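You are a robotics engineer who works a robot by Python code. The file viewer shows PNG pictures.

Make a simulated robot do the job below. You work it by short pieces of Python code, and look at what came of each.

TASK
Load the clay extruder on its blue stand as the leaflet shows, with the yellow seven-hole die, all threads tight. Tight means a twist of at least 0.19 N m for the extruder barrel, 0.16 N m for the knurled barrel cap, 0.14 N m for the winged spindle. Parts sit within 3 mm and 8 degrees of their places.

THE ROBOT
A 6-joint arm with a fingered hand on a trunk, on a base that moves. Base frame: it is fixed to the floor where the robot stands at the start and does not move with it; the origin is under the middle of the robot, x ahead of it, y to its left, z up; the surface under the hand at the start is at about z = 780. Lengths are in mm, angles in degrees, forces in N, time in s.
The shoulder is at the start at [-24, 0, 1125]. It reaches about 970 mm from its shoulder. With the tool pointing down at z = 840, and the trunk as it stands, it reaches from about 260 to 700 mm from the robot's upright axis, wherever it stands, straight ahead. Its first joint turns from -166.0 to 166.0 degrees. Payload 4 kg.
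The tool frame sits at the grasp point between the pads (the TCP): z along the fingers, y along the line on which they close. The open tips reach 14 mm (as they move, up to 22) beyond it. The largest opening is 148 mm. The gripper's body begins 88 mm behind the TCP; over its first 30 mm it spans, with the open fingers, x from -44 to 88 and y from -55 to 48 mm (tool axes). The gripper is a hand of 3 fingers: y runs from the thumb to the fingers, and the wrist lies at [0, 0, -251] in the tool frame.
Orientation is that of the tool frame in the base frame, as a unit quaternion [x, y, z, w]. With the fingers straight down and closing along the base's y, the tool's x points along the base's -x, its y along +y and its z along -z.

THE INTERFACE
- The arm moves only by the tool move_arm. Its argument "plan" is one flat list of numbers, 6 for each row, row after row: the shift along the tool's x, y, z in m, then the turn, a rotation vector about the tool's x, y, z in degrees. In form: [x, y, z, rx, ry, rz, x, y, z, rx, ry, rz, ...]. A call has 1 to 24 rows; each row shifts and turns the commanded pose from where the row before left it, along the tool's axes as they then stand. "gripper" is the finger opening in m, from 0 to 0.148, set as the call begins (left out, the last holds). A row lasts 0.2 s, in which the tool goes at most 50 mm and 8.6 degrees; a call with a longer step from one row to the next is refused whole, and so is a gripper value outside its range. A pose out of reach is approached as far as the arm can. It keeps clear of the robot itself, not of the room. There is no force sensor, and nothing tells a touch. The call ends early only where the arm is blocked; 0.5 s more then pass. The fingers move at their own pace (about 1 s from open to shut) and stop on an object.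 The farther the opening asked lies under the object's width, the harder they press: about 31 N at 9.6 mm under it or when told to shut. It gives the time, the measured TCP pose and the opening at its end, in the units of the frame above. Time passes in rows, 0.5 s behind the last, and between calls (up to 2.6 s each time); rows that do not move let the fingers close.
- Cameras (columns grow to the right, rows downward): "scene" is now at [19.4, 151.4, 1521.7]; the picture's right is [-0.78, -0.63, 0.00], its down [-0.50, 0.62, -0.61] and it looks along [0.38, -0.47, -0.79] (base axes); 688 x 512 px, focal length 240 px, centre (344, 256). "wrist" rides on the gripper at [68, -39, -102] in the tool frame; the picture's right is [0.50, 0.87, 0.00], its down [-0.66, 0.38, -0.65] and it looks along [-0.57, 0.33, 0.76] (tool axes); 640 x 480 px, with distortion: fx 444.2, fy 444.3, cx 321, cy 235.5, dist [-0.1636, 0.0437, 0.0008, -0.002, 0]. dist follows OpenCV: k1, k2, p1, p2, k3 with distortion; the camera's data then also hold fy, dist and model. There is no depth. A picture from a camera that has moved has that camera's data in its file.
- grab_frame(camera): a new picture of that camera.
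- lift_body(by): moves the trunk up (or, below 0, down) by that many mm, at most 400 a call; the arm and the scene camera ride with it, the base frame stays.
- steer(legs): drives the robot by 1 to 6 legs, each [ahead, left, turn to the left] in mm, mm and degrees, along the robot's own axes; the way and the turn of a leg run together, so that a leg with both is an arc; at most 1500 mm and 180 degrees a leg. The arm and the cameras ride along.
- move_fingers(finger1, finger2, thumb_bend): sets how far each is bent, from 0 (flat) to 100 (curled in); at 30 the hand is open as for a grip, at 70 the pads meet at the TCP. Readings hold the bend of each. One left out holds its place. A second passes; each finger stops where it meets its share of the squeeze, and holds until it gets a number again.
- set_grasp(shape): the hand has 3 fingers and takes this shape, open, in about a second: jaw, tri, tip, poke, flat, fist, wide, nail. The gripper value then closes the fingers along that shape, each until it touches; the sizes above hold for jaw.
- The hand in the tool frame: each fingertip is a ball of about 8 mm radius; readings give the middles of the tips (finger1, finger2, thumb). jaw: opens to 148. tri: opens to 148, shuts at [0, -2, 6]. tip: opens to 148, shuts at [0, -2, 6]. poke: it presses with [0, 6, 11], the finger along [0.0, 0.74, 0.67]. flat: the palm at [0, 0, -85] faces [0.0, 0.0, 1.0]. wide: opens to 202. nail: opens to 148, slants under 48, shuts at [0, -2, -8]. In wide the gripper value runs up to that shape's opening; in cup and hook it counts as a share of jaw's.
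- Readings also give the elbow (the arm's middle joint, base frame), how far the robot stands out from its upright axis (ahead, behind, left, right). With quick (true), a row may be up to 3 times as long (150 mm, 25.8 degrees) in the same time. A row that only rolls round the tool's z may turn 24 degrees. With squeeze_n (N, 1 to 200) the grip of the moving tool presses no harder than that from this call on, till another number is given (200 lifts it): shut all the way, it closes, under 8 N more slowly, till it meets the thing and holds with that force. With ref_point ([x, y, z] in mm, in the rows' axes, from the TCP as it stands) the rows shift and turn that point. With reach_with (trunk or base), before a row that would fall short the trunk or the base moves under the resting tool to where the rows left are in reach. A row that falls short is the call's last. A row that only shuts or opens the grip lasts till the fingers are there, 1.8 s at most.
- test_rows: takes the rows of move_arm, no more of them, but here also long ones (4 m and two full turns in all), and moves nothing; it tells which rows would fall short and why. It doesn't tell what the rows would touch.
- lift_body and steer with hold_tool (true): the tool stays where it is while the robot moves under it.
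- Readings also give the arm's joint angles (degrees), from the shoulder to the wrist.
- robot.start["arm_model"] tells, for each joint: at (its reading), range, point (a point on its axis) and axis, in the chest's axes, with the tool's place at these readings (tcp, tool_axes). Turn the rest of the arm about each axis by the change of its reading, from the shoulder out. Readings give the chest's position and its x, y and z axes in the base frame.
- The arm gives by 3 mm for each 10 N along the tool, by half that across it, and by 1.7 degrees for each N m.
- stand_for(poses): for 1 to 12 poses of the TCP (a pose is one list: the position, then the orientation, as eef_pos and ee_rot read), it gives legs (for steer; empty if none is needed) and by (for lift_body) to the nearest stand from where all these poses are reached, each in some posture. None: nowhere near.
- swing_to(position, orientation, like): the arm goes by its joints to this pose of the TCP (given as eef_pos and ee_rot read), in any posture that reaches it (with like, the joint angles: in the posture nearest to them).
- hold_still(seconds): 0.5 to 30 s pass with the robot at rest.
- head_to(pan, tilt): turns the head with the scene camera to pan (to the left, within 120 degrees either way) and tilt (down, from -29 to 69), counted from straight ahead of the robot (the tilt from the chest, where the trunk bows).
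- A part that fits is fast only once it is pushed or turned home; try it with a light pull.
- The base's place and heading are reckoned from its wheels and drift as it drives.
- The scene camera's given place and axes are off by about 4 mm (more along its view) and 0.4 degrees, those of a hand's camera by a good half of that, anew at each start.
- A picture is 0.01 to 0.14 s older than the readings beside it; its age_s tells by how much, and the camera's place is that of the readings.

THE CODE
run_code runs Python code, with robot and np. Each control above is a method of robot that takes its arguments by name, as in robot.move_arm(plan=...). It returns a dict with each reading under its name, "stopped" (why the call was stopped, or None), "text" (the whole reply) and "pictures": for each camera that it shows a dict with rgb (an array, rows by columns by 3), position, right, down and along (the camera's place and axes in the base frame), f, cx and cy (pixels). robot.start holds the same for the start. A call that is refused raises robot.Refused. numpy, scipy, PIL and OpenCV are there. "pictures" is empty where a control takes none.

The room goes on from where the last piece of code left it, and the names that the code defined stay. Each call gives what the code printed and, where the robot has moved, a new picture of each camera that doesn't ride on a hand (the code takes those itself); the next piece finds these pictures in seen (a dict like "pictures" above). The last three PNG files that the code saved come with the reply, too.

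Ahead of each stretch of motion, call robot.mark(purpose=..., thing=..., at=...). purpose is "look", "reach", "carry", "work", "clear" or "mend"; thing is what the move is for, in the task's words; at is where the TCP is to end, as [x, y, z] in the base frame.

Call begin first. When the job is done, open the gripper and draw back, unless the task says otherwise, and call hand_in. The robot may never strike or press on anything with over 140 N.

Request:
begin()

```text
The code runs in /workdir/runs/start0.
time: 0.0
eef_pos: [161.6, -389.3, 1043.2]
ee_rot: [-0.001, 1.0, 0.0, 0.0]
finger_gap: 147.8
shape: jaw
bend: [30.0, 30.0, 30.0]
fingertips: [[71.4, 40.8, 5.5], [-70.7, 40.5, 5.5], [-0.2, -82.0, 5.5]]
joint angles: [67.5, 12.4, 0.0, 112.5, 8.9, 52.5, -162.8]
elbow: [68.6, -106.9, 1473.3]
trunk travel left (down, up): [-275.0, 42.0]
robot x, y, heading: [2.3, -0.7, 0.0]
stands out: [260.0, 278.0, 348.0, 481.0]
chest position: [-53.5, -0.5, 1130.7]
chest axes: [[0.9912, 0.0, -0.1322], [0.0, 1.0, 0.0], [0.1322, 0.0, 0.9912]]
head pan, tilt: [-51.2, 52.6]
at 0 s; pictures: scene
```

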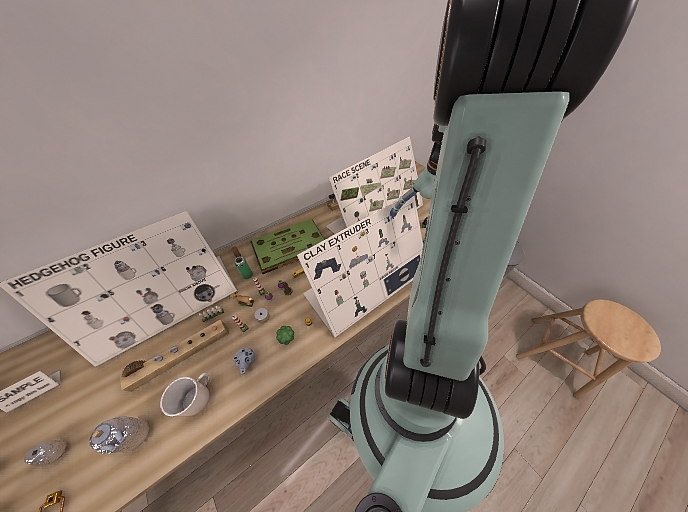

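```python
import json
s=robot.start
for k,v in s.items():
    if k!='pictures': print(k, v)
for k,p in s['pictures'].items():
    print(k,{a:b for a,b in p.items() if a!='rgb'})
from PIL import Image
w=robot.grab_frame(camera='wrist')
print(w['text'])
p=w['pictures']['wrist']
print({a:b for a,b in p.items() if a!='rgb'})
Image.fromarray(p['rgb']).save('w0.png')
im=Image.fromarray(s['pictures']['scene']['rgb'])
im.crop((200,120,480,380)).resize((1120,1040),Image.LANCZOS).save('s0.png')
```

```text
stopped None
text time: 0.0
eef_pos: [161.6, -389.3, 1043.2]
ee_rot: [-0.001, 1.0, 0.0, 0.0]
finger_gap: 147.8
shape: jaw
bend: [30.0, 30.0, 30.0]
fingertips: [[71.4, 40.8, 5.5], [-70.7, 40.5, 5.5], [-0.2, -82.0, 5.5]]
joint angles: [67.5, 12.4, 0.0, 112.5, 8.9, 52.5, -162.8]
elbow: [68.6, -106.9, 1473.3]
trunk travel left (down, up): [-275.0, 42.0]
robot x, y, heading: [2.3, -0.7, 0.0]
stands out: [260.0, 278.0, 348.0, 481.0]
chest position: [-53.5, -0.5, 1130.7]
chest axes: [[0.9912, 0.0, -0.1322], [0.0, 1.0, 0.0], [0.1322, 0.0, 0.9912]]
head pan, tilt: [-51.2, 52.6]
time 0.0
eef_pos [161.6, -389.3, 1043.2]
ee_rot [-0.001, 1.0, 0.0, 0.0]
finger_gap 147.8
shape jaw
bend [30.0, 30.0, 30.0]
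fingertips [[71.4, 40.8, 5.5], [-70.7, 40.5, 5.5], [-0.2, -82.0, 5.5]]
joint angles [67.5, 12.4, 0.0, 112.5, 8.9, 52.5, -162.8]
elbow [68.6, -106.9, 1473.3]
trunk travel left (down, up) [-275.0, 42.0]
robot x, y, heading [2.3, -0.7, 0.0]
stands out [260.0, 278.0, 348.0, 481.0]
chest position [-53.5, -0.5, 1130.7]
chest axes [[0.9912, 0.0, -0.1322], [0.0, 1.0, 0.0], [0.1322, 0.0, 0.9912]]
head pan, tilt [-51.2, 52.6]
arm_model {'at': [67.49, 12.39, 0.0, 112.53, 8.88, 52.49, -162.76], 'range': [[-164.0, 164.0], [-84.0, 118.0], [0.0, 0.0], [2.0, 147.0], [-164.0, 164.0], [-115.0, 115.0], [-172.0, 172.0]], 'point': [[30.0, 0.0, -167.5], [30.0, 0.0, 0.0], [39.2, -22.3, 109.7], [75.0, -108.5, 357.5], [118.0, -212.4, 325.4], [191.8, -390.4, 190.9], [201.0, -390.4, 121.5]], 'axis': [[0.0, 0.0, -1.0], [0.9238, 0.3828, 0.0], [0.0, 0.0, 0.0], [0.9238, 0.3828, 0.0], [0.3139, -0.7575, -0.5724], [0.9466, 0.2966, 0.1265], [0.1325, 0.0, -0.9912]], 'slides': [False, False, False, False, False, False, False], 'tcp': [225.0, -390.4, -57.6], 'tool_axes': [[-0.9912, -0.0002, -0.1325], [-0.0002, 1.0, 0.0], [0.1325, 0.0, -0.9912]]}
scene {'position': array([  19.4,  151.4, 1521.7]), 'right': array([-0.779 , -0.6271,  0.    ]), 'down': array([-0.4983,  0.619 , -0.607 ]), 'along': array([ 0.3806, -0.4728, -0.7947]), 'f': 239.6, 'cx': 344.0, 'cy': 256.0, 'age_s': 0.037}
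wrist {'position': array([  94. , -428.5, 1143.8]), 'right': array([-4.995e-01,  8.663e-01,  3.000e-04]), 'down': array([0.6557, 0.3778, 0.6537]), 'along': array([ 0.5662,  0.3266, -0.7568]), 'f': 444.2, 'cx': 321.0, 'cy': 235.5, 'fy': 444.3, 'dist': array([-0.1636,  0.0437,  0.0008, -0.002 ,  0.    ]), 'model': 'radial', 'age_s': 0.018}
taken
{'position': array([  94. , -428.5, 1143.8]), 'right': array([-4.995e-01,  8.663e-01,  3.000e-04]), 'down': array([0.6557, 0.3778, 0.6537]), 'along': array([ 0.5662,  0.3266, -0.7568]), 'f': 444.2, 'cx': 321.0, 'cy': 235.5, 'fy': 444.3, 'dist': array([-0.1636,  0.0437,  0.0008, -0.002 ,  0.    ]), 'model': 'radial', 'age_s': 0.018}
at 0 s; pictures: w0.png, s0.png
```

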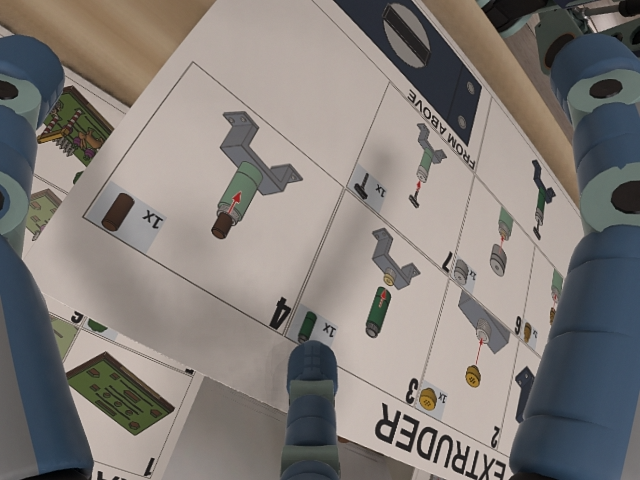

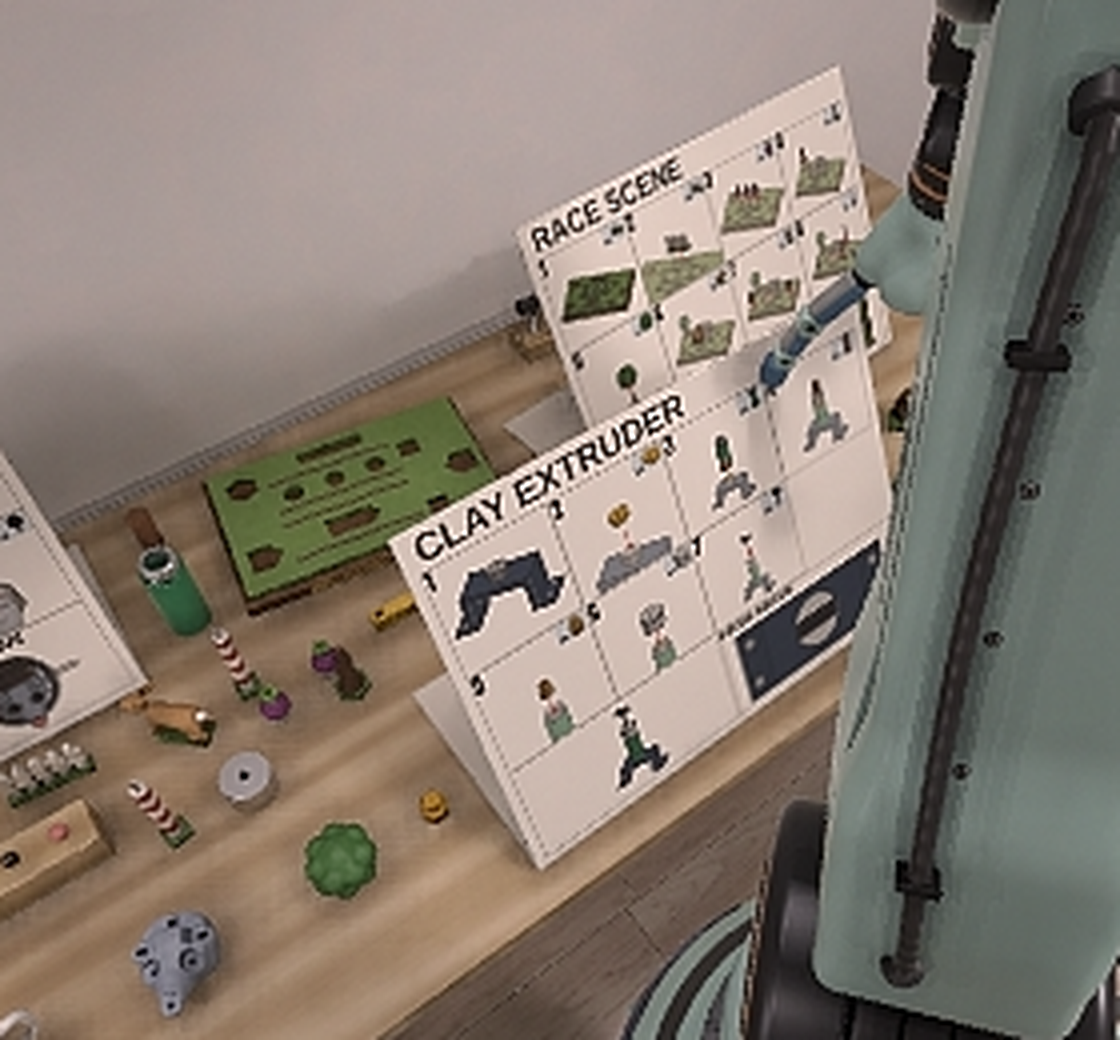

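```python
import cv2, pickle
from scipy.spatial.transform import Rotation as Rot
def save(p,name,crop=None,z=1):
    im=Image.fromarray(p['rgb'])
    if crop: im=im.crop(crop)
    if z!=1: im=im.resize((int(im.width*z),int(im.height*z)),Image.BICUBIC)
    im.save(name)
def ray(p,u,v):
    if 'dist' in p:
        K=np.array([[p['f'],0,p['cx']],[0,p['fy'],p['cy']],[0,0,1]])
        x,y=cv2.undistortPointsIter(np.array([[[u,v]]],float),K,np.array(p['dist']),None,None,(cv2.TERM_CRITERIA_COUNT|cv2.TERM_CRITERIA_EPS,50,1e-9))[0,0]
    else:
        x,y=(u-p['cx'])/p['f'],(v-p['cy'])/p['f']
    d=x*np.array(p['right'])+y*np.array(p['down'])+np.array(p['along'])
    return np.array(p['position']),d/np.linalg.norm(d)
def onz(p,u,v,z=780):
    o,d=ray(p,u,v); return o+d*(z-o[2])/d[2]
def proj(p,P):
    P=np.atleast_2d(P)-np.array(p['position'])
    x=P@p['right'];y=P@p['down'];z=P@p['along']
    x=x/z;y=y/z
    if 'dist' in p:
        k1,k2,p1,p2,k3=p['dist'];r2=x*x+y*y
        f=1+k1*r2+k2*r2*r2+k3*r2**3
        x,y=x*f+2*p1*x*y+p2*(r2+2*x*x), y*f+p1*(r2+2*y*y)+2*p2*x*y
        return np.c_[p['cx']+p['f']*x,p['cy']+p['fy']*y]
    return np.c_[p['cx']+p['f']*x,p['cy']+p['f']*y]
def tri(obs):
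    A=np.zeros((3,3));b=np.zeros(3)
    for p,u,v in obs:
        o,d=ray(p,u,v);M=np.eye(3)-np.outer(d,d);A+=M;b+=M@o
    X=np.linalg.solve(A,b)
    return X,[np.round(proj(p,X)[0]-[u,v],1) for p,u,v in obs]
np.set_printoptions(precision=1,suppress=True)
S0=s['pictures']['scene'];W0=p
for n,(u,v) in dict(barrel=(247,274),cap=(261,316),yel=(308,322),tree=(285,335),edge1=(333,345),edge2=(140,512),back=(300,214),leafL=(335,337),mug=(185,400)).items(): print(n,onz(S0,u,v))
robot.mark(purpose='look',thing='blue stand and extruder parts',at=[161.6,-389.3,1043.2])
r=robot.head_to(pan=-10,tilt=45)
print(r['text'],r['pictures'].keys())
S1=robot.grab_frame(camera='scene')['pictures']['scene']
save(S1,'s1.png',z=2)
```

```text
barrel [600.7  -0.8 780. ]
cap [431.2  72.6 780. ]
yel [297.3  -9.  780. ]
tree [323.7  66.2 780. ]
edge1 [187.5  -4.2 780. ]
edge2 [282.2 522.7 780. ]
back [ 677.8 -350.9  780. ]
leafL [198.5 -26.6 780. ]
mug [402.  353.1 780. ]
time: 1.5
eef_pos: [161.6, -389.3, 1043.2]
ee_rot: [-0.001, 1.0, 0.0, 0.0]
finger_gap: 147.8
shape: jaw
bend: [30.0, 30.0, 30.0]
fingertips: [[71.4, 40.8, 5.5], [-70.7, 40.5, 5.5], [-0.2, -82.0, 5.5]]
joint angles: [67.5, 12.4, 0.0, 112.5, 8.9, 52.5, -162.8]
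elbow: [68.6, -106.9, 1473.3]
trunk travel left (down, up): [-275.0, 42.0]
robot x, y, heading: [2.3, -0.7, 0.0]
stands out: [260.0, 278.0, 347.0, 481.0]
chest position: [-53.5, -0.5, 1130.7]
chest axes: [[0.9912, 0.0, -0.1322], [0.0, 1.0, 0.0], [0.1322, 0.0, 0.9912]]
head pan, tilt: [-10.0, 45.0] dict_keys([])
at 1 s; pictures: scene, s1.png
```

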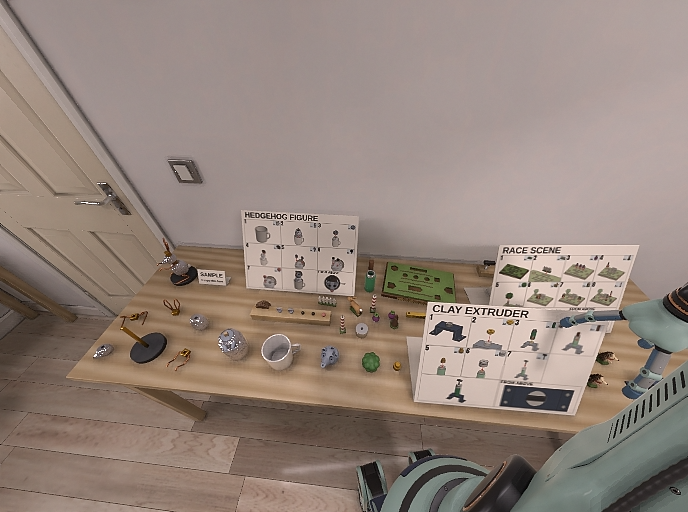

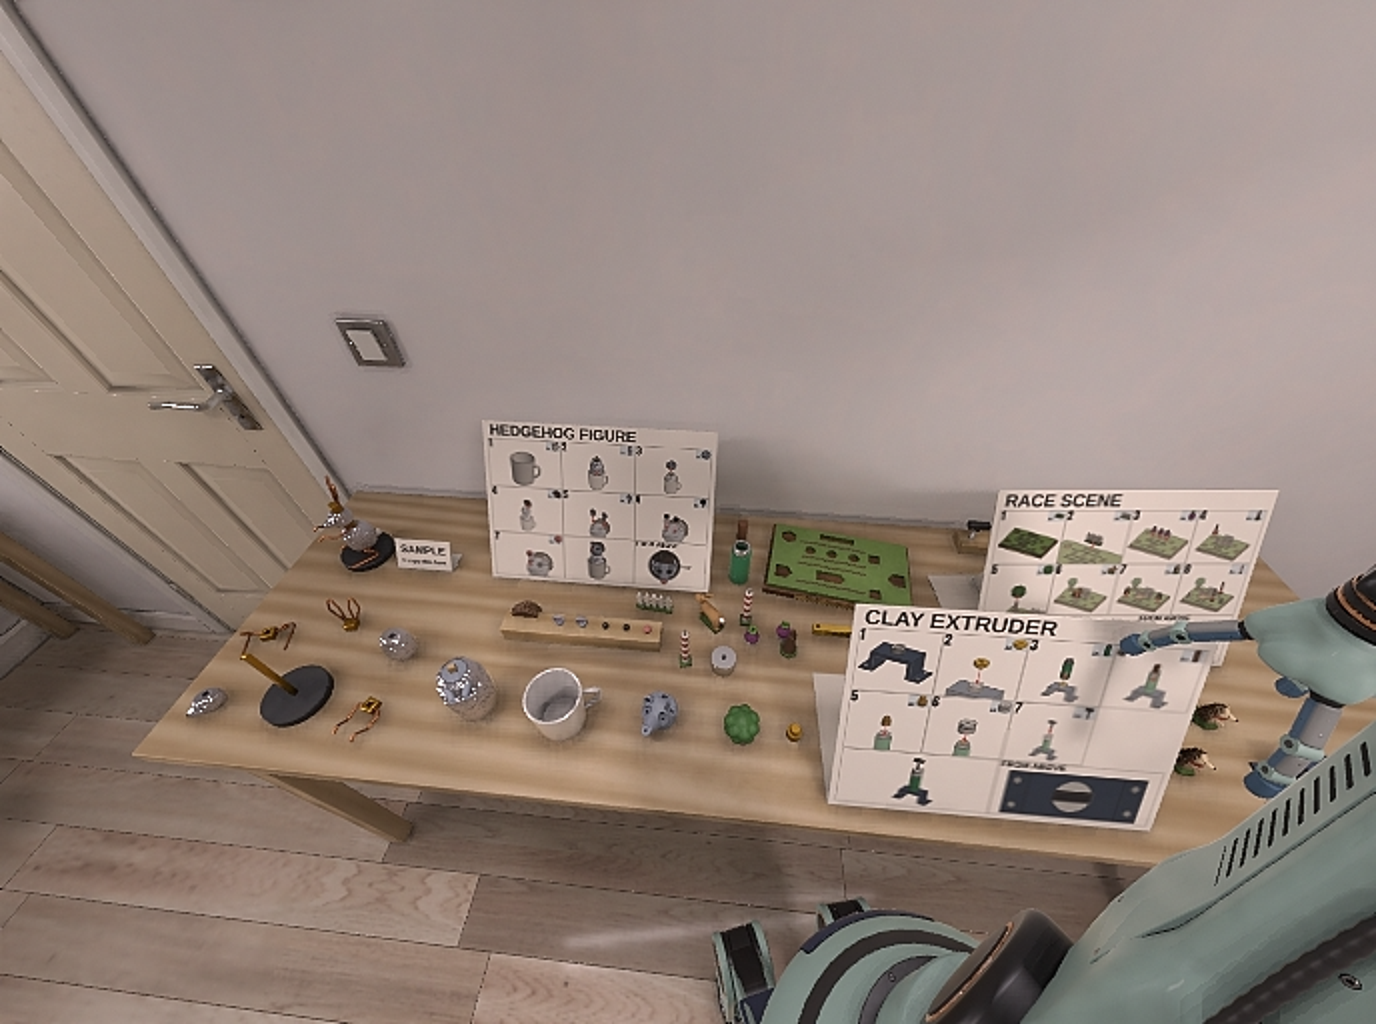

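```python
print({a:b for a,b in S1.items() if a!='rgb'})
for n,(u,v) in dict(barrel=(739,580),cap=(723,665),yel=(794,735),tree=(742,725),edge1=(135,752),edge2=(1160,862),backL=(352,492),backR=(1250,540),leafL=(828,803),leafR=(1150,829),raceR=(1220,665),spindle=(975,545),hedge=(1215,720),hedge2=(1195,765),clay=(742,545)).items(): print(n,onz(S1,u/2,v/2))
save(S1,'a.png',(330,240,480,390),7)
save(S1,'b.png',(400,290,600,420),6)
save(S1,'c.png',(460,230,688,430),5)
```

```text
{'position': array([  53.2,  195.7, 1532.2]), 'right': array([-0.2, -1. ,  0. ]), 'down': array([-0.7,  0.1, -0.7]), 'along': array([ 0.7, -0.1, -0.7]), 'f': 239.6, 'cx': 344.0, 'cy': 256.0, 'age_s': 0.045}
barrel [592.5  -0.4 780. ]
cap [425.1  70.1 780. ]
yel [295.5 -10.3 780. ]
tree [323.6  63.5 780. ]
edge1 [442.  957.5 780. ]
edge2 [  63.1 -421.   780. ]
backL [994.  819.7 780. ]
backR [  506.8 -1081.6   780. ]
leafL [200.5 -26.8 780. ]
leafR [  96.6 -438.9  780. ]
raceR [ 279.4 -753.4  780. ]
spindle [ 594.6 -505.4  780. ]
hedge [ 203.4 -659.4  780. ]
hedge2 [ 153.7 -570.2  780. ]
clay [678.9 -28.9 780. ]
at 1 s; pictures: a.png, b.png, c.png
```

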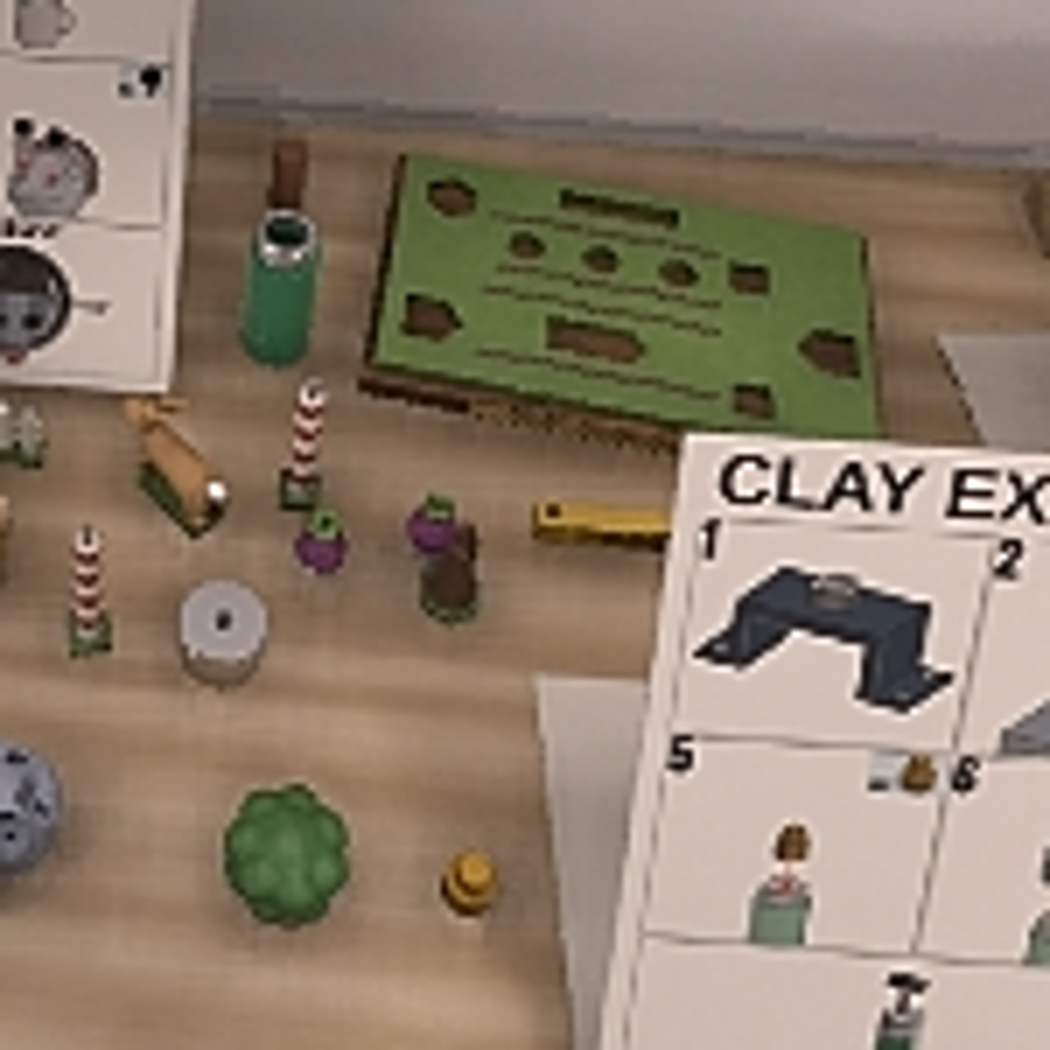

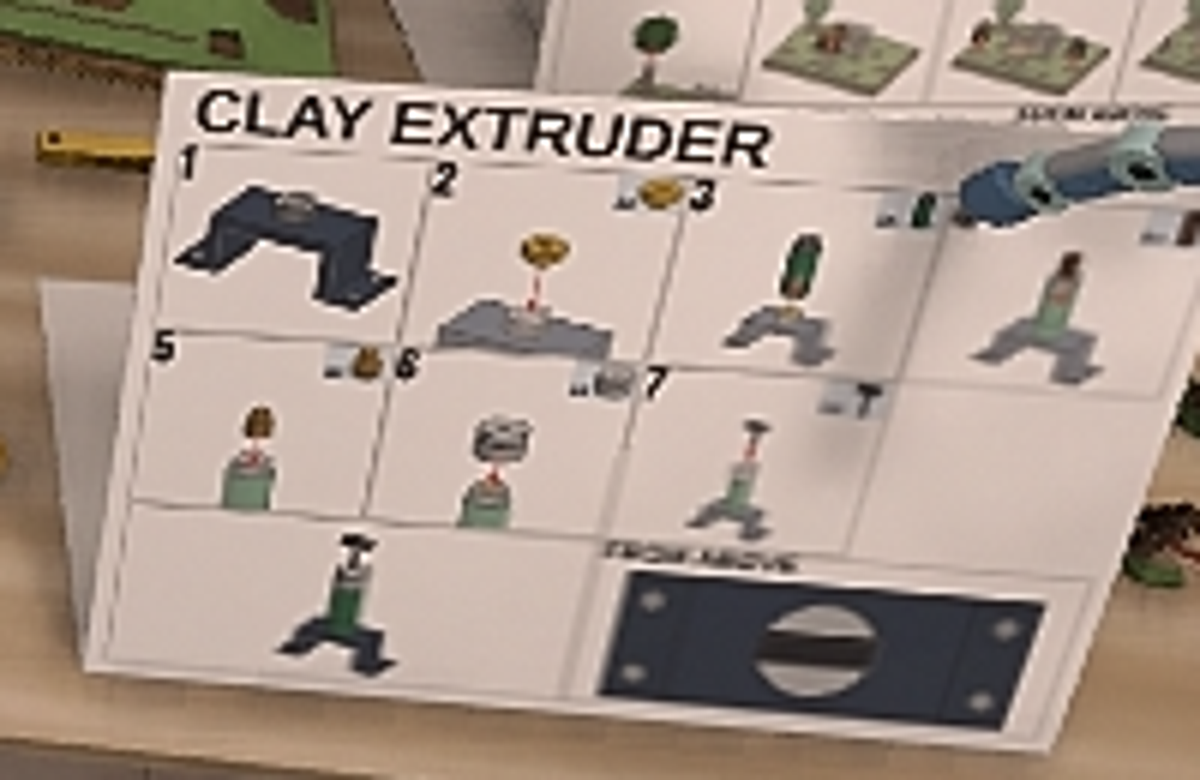

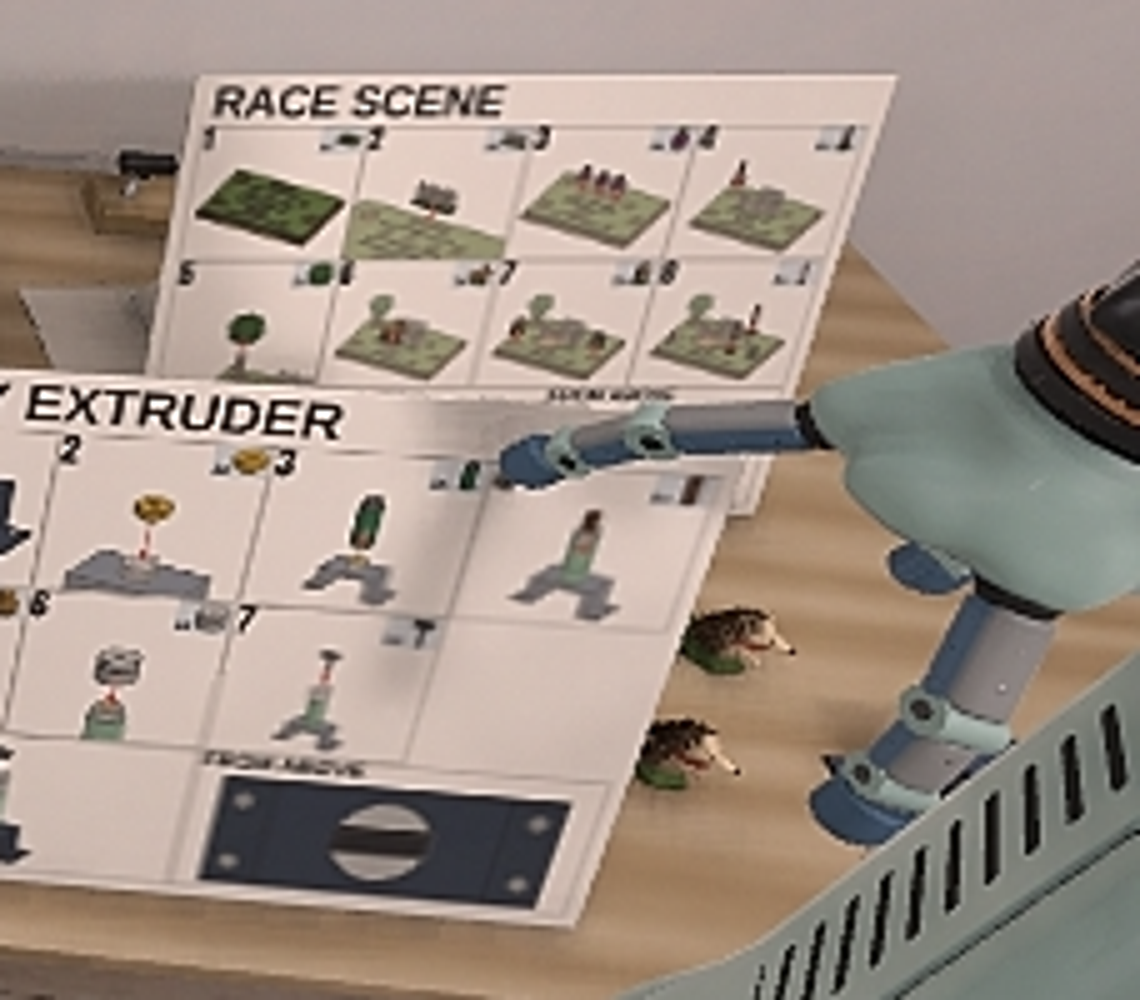

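```python
from scipy.spatial.transform import Slerp
np.set_printoptions(precision=2,suppress=True)
R0=Rot.from_matrix(np.array([[-1,0,0],[0,1,0],[0,0,-1.]]))
def RY(yaw): return Rot.from_euler('z',yaw,degrees=True)*R0
class St: pass
st=St(); st.p=np.array(s['eef_pos'],float); st.R=RY(0); st.last=s
def yaw_of(R):
    y=R.as_matrix()[:,1]; return np.degrees(np.arctan2(-y[0],y[1]))
def brief(r):
    R=Rot.from_quat(r['ee_rot']); z=R.as_matrix()[:,2]
    print('t',r['time'],'pos',r['eef_pos'],'yaw %.1f'%yaw_of(R),'z',np.round(z,3).tolist(),'gap',r['finger_gap'],'stop',r['stopped'])
    print('   cmd',np.round(st.p,1),'err',np.round(np.array(r['eef_pos'])-st.p,1),'roterr',np.round((R*st.R.inv()).as_rotvec(degrees=True),2),'J',r['joint angles'],'tips',r['fingertips'])
def rows_from(poses,p=None,R=None):
    p=st.p if p is None else p; R=st.R if R is None else R
    out=[]
    for q,Q in poses:
        out.append(np.r_[R.inv().apply(np.array(q)-p)/1000,(R.inv()*Q).as_rotvec(degrees=True)])
        p,R=np.array(q,float),Q
    return out
def path(wps,v=45,w=8.2,blend=0,p=None,R=None):
    """wps: list of (pos,R); corner-rounded, evenly paced poses"""
    p=st.p if p is None else p; R=st.R if R is None else R
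    P=[np.array(p,float)]+[np.array(a,float) for a,b in wps]; Rs=[R]+[b for a,b in wps]
    T=[0]
    for i in range(1,len(P)):
        T.append(T[-1]+max(np.linalg.norm(P[i]-P[i-1])/v,np.degrees((Rs[i-1].inv()*Rs[i]).magnitude())/w,1e-6))
    T=np.array(T);n=int(np.ceil(T[-1]-1e-6)); n=max(n,1)
    ts=np.linspace(0,T[-1],n+1)[1:]
    sl=Slerp(T,Rot.concatenate(Rs));P=np.array(P)
    f=lambda t:np.array([np.interp(t,T,P[:,k]) for k in range(3)])
    out=[]
    for t in ts:
        h=min(blend,t,T[-1]-t)
        q=np.mean([f(t+x) for x in np.linspace(-h,h,9)],axis=0) if h>0 else f(t)
        out.append((q,sl(min(t,T[-1]))))
    return out
def test(poses):
    rows=rows_from(poses)
    if len(rows)>24:
        k=int(np.ceil(len(poses)/23)); ps=poses[k-1::k]
        if (len(poses))%k: ps=ps+[poses[-1]]
        rows=rows_from(ps)
    r=robot.test_rows(plan=[float(x) for x in np.concatenate(rows)]); print(r['text']); return r
def run(poses,show=True,**kw):
    r=None
    for i in range(0,len(poses),24):
        ch=poses[i:i+24]
        r=robot.move_arm(plan=[float(x) for x in np.concatenate(rows_from(ch))],**kw)
        st.p,st.R=np.array(ch[-1][0],float),ch[-1][1]; st.last=r
        if r['stopped']:
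            print('STOPPED',r['text']); break
    if show: brief(r)
    return r
def wrist(name=None,z=1):
    p=robot.grab_frame(camera='wrist')['pictures']['wrist']
    if name: save(p,name,z=z)
    return p
def scene(name=None,z=1):
    p=robot.grab_frame(camera='scene')['pictures']['scene']
    if name: save(p,name,z=z)
    return p
ps=path([([165,-392,1100],RY(-15)),([250,-420,1200],RY(-100))],blend=1)
print(len(ps)); t=test(ps)
```

```text
13
every row is in reach
fingertips at the last pose, as now bent (base frame): [[302.0, -358.0, 1193.0], [278.0, -498.0, 1193.0], [169.0, -407.0, 1193.0]]
at 1 s; pictures: scene
```

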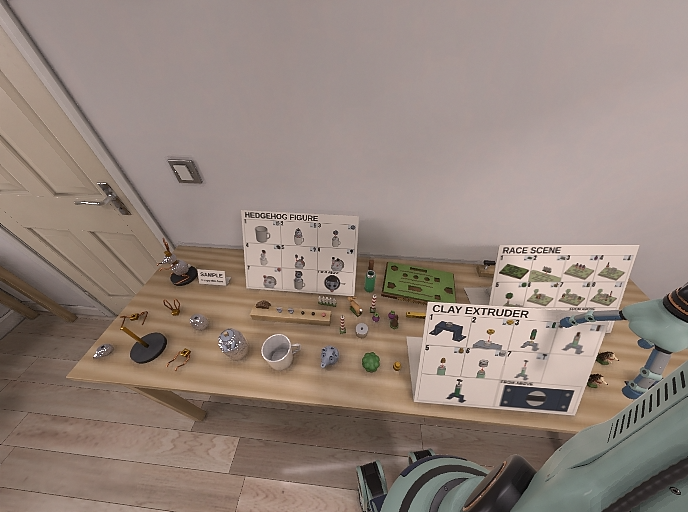

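```python
robot.mark(purpose='look',thing='blue stand and yellow die',at=[250,-420,1200])
ps=path([([162,-390,1090],RY(-5)),([250,-420,1200],RY(-100))],blend=0.7)
run(ps)
W1=wrist('w1.png',2)
```

```text
t 4.5 pos [248.7, -421.2, 1198.8] yaw -99.9 z [-0.003, 0.0, -1.0] gap 147.8 stop None
   cmd [ 250. -420. 1200.] err [-1.3 -1.2 -1.2] roterr [0.01 0.16 0.1 ] J [61.6, 14.6, 0.0, 81.0, 6.7, 80.9, -52.5] tips [[71.4, 40.8, 5.5], [-70.7, 40.5, 5.5], [-0.2, -82.0, 5.5]]
at 4 s; pictures: scene, w1.png
```

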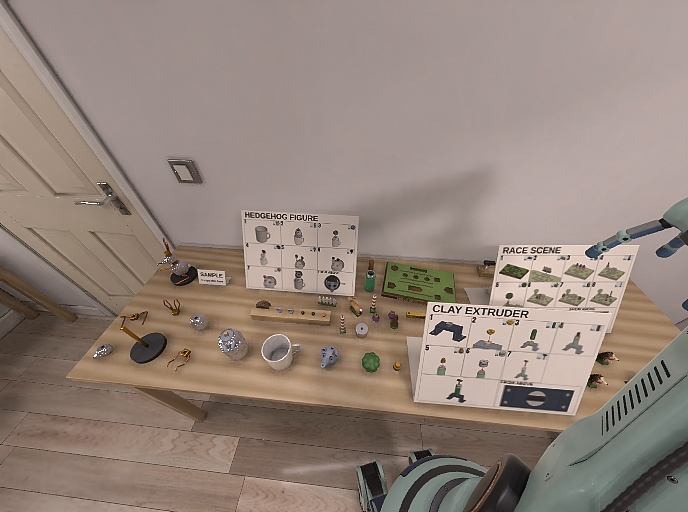

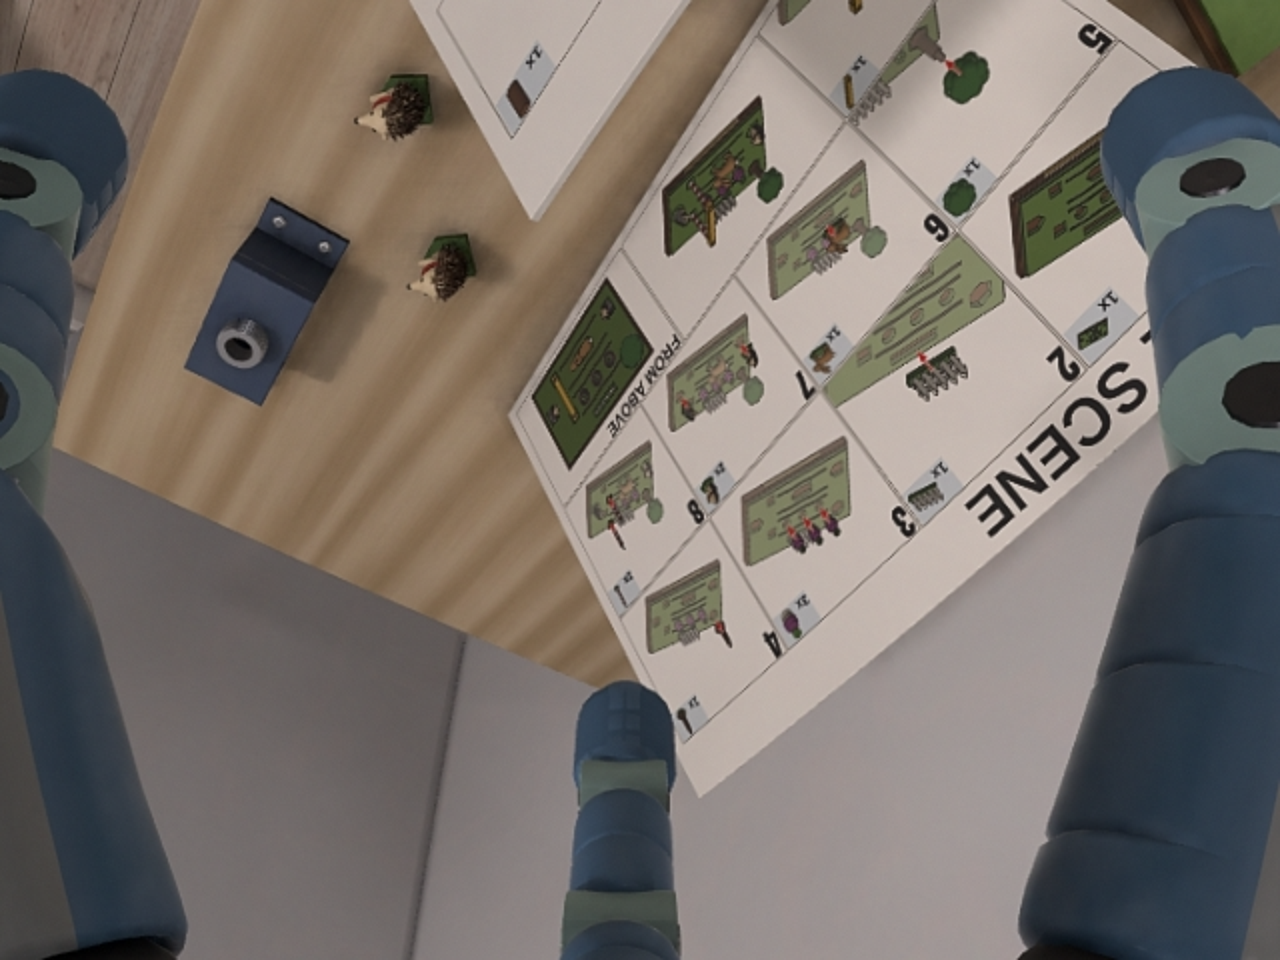

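```python
for n,(u,v,z) in dict(sock=(241,342,840),foot1=(272,198,782),foot2=(349,240,782),hedge=(450,260,780),hedge2=(410,100,780),corner=(55,447,780),edge=(200,0,780),side=(600,685,780),race=(510,413,780)).items(): print(n,onz(W1,u/2,v/2,z))
im=Image.fromarray(W0['rgb']).rotate(180)
im.crop((60,40,330,400)).resize((1080,1440),Image.BICUBIC).save('a.png')
im.crop((300,140,580,400)).resize((1120,1040),Image.BICUBIC).save('b.png')
save(W1,'c.png',(80,80,200,220),8)
```

```text
sock [  84.17 -706.7   840.  ]
foot1 [  77.37 -634.06  782.  ]
foot2 [ 129.78 -647.73  782.  ]
hedge [ 195.51 -641.63  780.  ]
hedge2 [ 148.98 -545.96  780.  ]
corner [ -80.24 -908.79  780.  ]
edge [  20.94 -525.03  780.  ]
side [  432.6  -1045.81   780.  ]
race [ 264.82 -749.67  780.  ]
at 4 s; pictures: a.png, b.png, c.png
```

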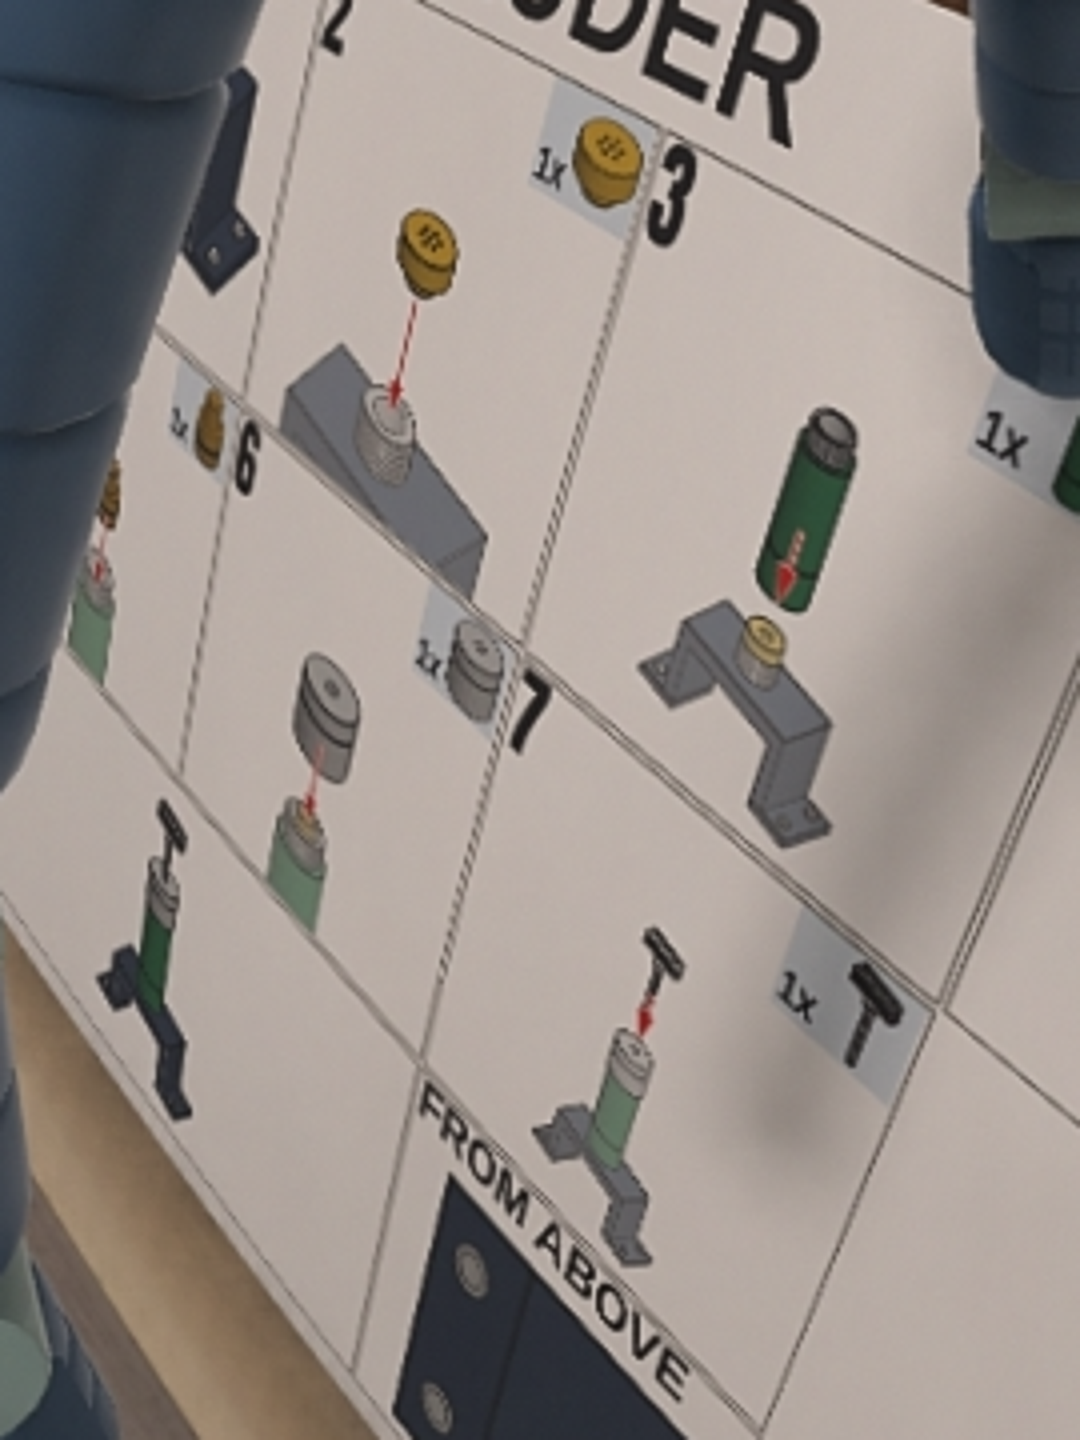

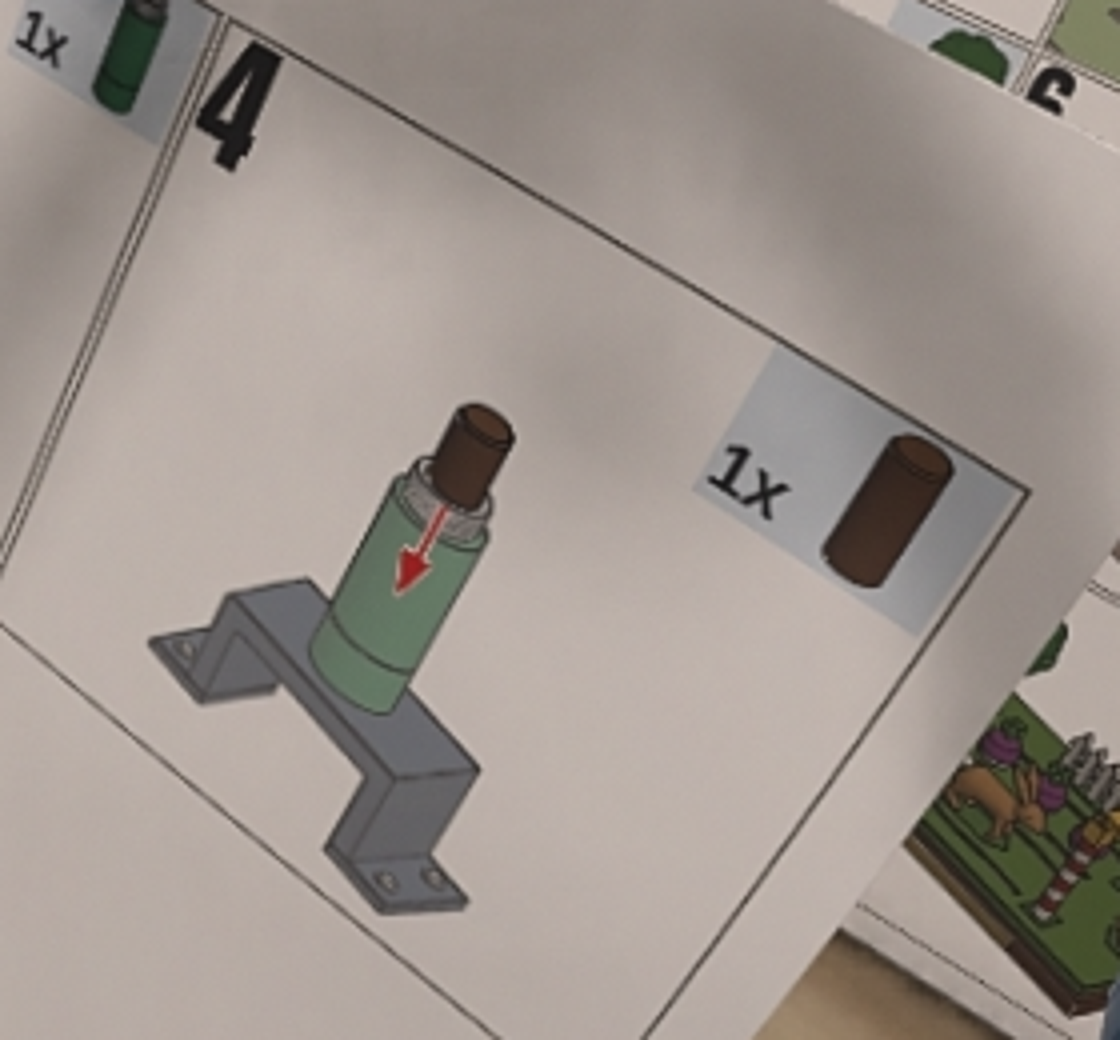

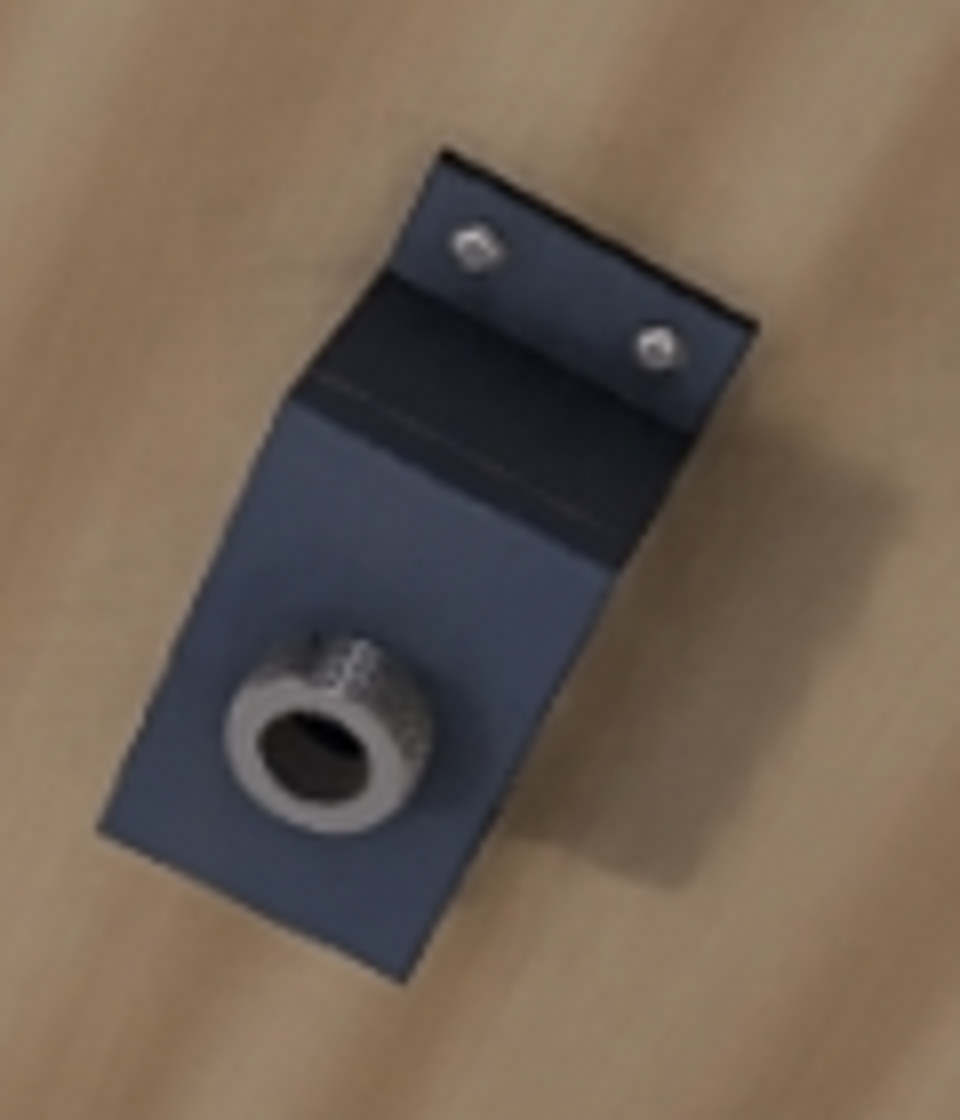

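```python
robot.mark(purpose='look',thing='yellow seven-hole die',at=[490,-170,1170])
ps=path([([490,-170,1170],RY(-100))])
run(ps)
W2=wrist('w2.png',2)
```

```text
t 6.5 pos [487.5, -172.9, 1166.7] yaw -99.8 z [-0.004, -0.001, -1.0] gap 147.8 stop None
   cmd [ 490. -170. 1170.] err [-2.5 -2.9 -3.3] roterr [-0.06  0.25  0.18] J [20.1, 18.0, 0.0, 76.0, 2.5, 79.0, -10.7] tips [[71.4, 40.8, 5.5], [-70.7, 40.5, 5.5], [-0.2, -82.0, 5.5]]
at 6 s; pictures: scene, w2.png
```

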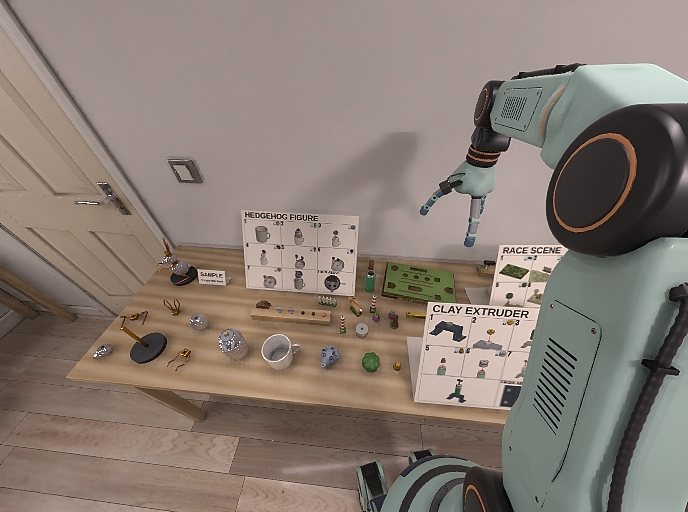

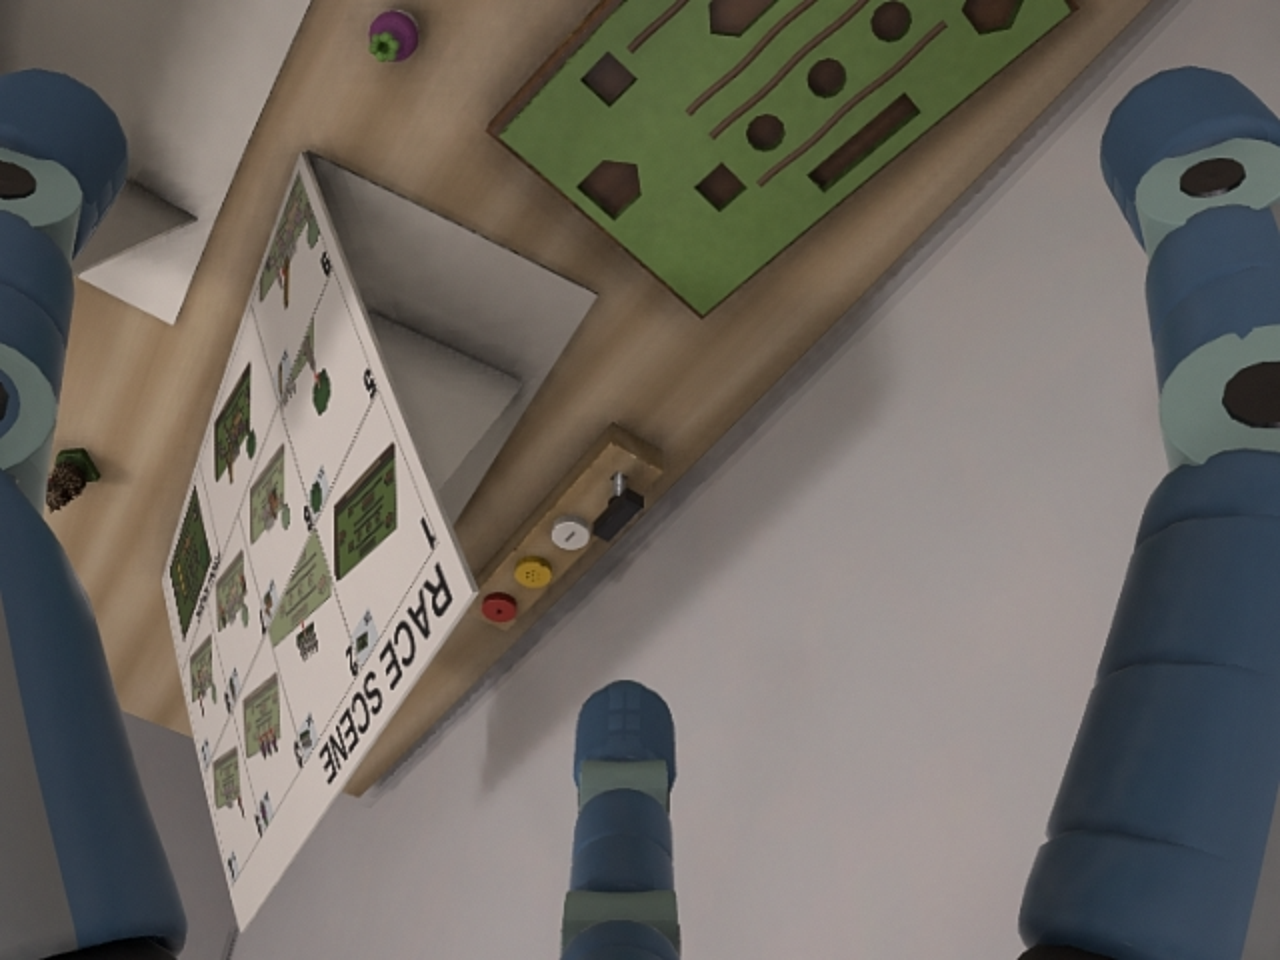

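```python
S2=seen['scene']
an=np.radians(-15.2); Nn=np.array([np.cos(an),np.sin(an),0]); Tt=np.array([-np.sin(an),np.cos(an),0])
def nt(P): return np.round([P@Nn,P@Tt,P[2]],1)
def pr(n,P): print(n,np.round(P,1),'nt',nt(P))
X,e=tri([(W2,474/2,592/2),(S1,1000/2,491/2),(S0,200+516/4,120+230/4)]); pr('race top L',X); print(e)
X,e=tri([(W2,241/2,929/2),(S1,1278/2,490/2),(S0,200+837/4,120+66/4),(W1,700/2,797/2)]); pr('race top R',X); print(e)
X,e=tri([(W2,165/2,578/2),(S1,1220/2,665/2),(W1,510/2,413/2)]); pr('race bot R',X); print(e)
X,e=tri([(W2,175/2,323/2),(W1,535/2,219/2)]); pr('clay top R',X); print(e)
X,e=tri([(S1,856/2,604/2),(S0,200+390/4,120+537/4)]); pr('clay top L',X); print(e)
for n,(u,v,z) in dict(raceBL=(303,153,780),raceFoot=(598,294,780),yel=(533,572,815),white=(570,533,815),red=(499,606,815),spin=(618,512,850),back1=(1150,0,780),back2=(360,797,780),wall=(370,806,780),rack1=(614,423,780),rack2=(660,452,780)).items(): pr(n,onz(W2,u/2,v/2,z))
for n,(u,v) in dict(edge1=(135,752),edge2=(1160,862),backL=(352,492),backR=(1250,540)).items(): pr(n,onz(S1,u/2,v/2))
pr('stand',np.array([84,-707,840.]))
save(W2,'a.png',(225,195,345,325),9)
save(S1,'b.png',(465,245,515,290),18)
print(W2['position'], robot.grab_frame(camera='wrist')['pictures']['wrist']['position'])
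```

```text
race top L [ 486.3 -349.  1053.4] nt [ 560.8 -209.3 1053.4]
[array([0.1, 0.1]), array([0.1, 0.3]), array([-0.2, -0.2])]
race top R [ 413.7 -758.  1052. ] nt [ 597.9 -623.1 1052. ]
[array([0.7, 2.5]), array([1.6, 1.2]), array([0.9, 0.3]), array([ 6.2, -1.6])]
race bot R [ 268.8 -733.5  796.1] nt [ 451.7 -637.4  796.1]
[array([-0.3,  1.5]), array([1.8, 1.6]), array([ 4.3, -0.9])]
clay top R [ 225.6 -632.   633.9] nt [ 383.4 -550.7  633.9]
[array([ 7., 19.]), array([ -6.1, -22. ])]
clay top L [ 352.6  -69.8 1029.5] nt [ 358.6   25.  1029.5]
[array([ 0.1, -0.1]), array([0. , 0.1])]
raceBL [ 338.4 -335.5  780. ] nt [ 414.5 -235.   780. ]
raceFoot [ 528.3 -367.2  780. ] nt [ 606.1 -215.9  780. ]
yel [ 552. -589.  815.] nt [ 687.1 -423.7  815. ]
white [ 565.9 -539.6  815. ] nt [ 687.6 -372.4  815. ]
red [ 537.4 -636.5  815. ] nt [ 685.5 -473.3  815. ]
spin [ 581.3 -476.2  850. ] nt [ 685.8 -307.2  850. ]
back1 [744.6 -87.  780. ] nt [741.4 111.3 780. ]
back2 [  474.6 -1060.9   780. ] nt [ 736.2 -899.3  780. ]
wall [  488.3 -1077.5   780. ] nt [ 753.7 -911.8  780. ]
rack1 [ 571.  -460.1  780. ] nt [ 671.6 -294.3  780. ]
rack2 [ 610.3 -473.4  780. ] nt [ 713.1 -296.8  780. ]
edge1 [442.  957.5 780. ] nt [ 175.5 1039.9  780. ]
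edge2 [  63.1 -421.   780. ] nt [ 171.3 -389.7  780. ]
backL [994.  819.7 780. ] nt [ 744.3 1051.6  780. ]
backR [  506.8 -1081.6   780. ] nt [ 772.6 -910.9  780. ]
stand [  84. -707.  840.] nt [ 266.4 -660.2  840. ]
[ 460.1  -97.7 1268.5] [ 460.1  -97.7 1268.5]
at 6 s; pictures: a.png, b.png
```

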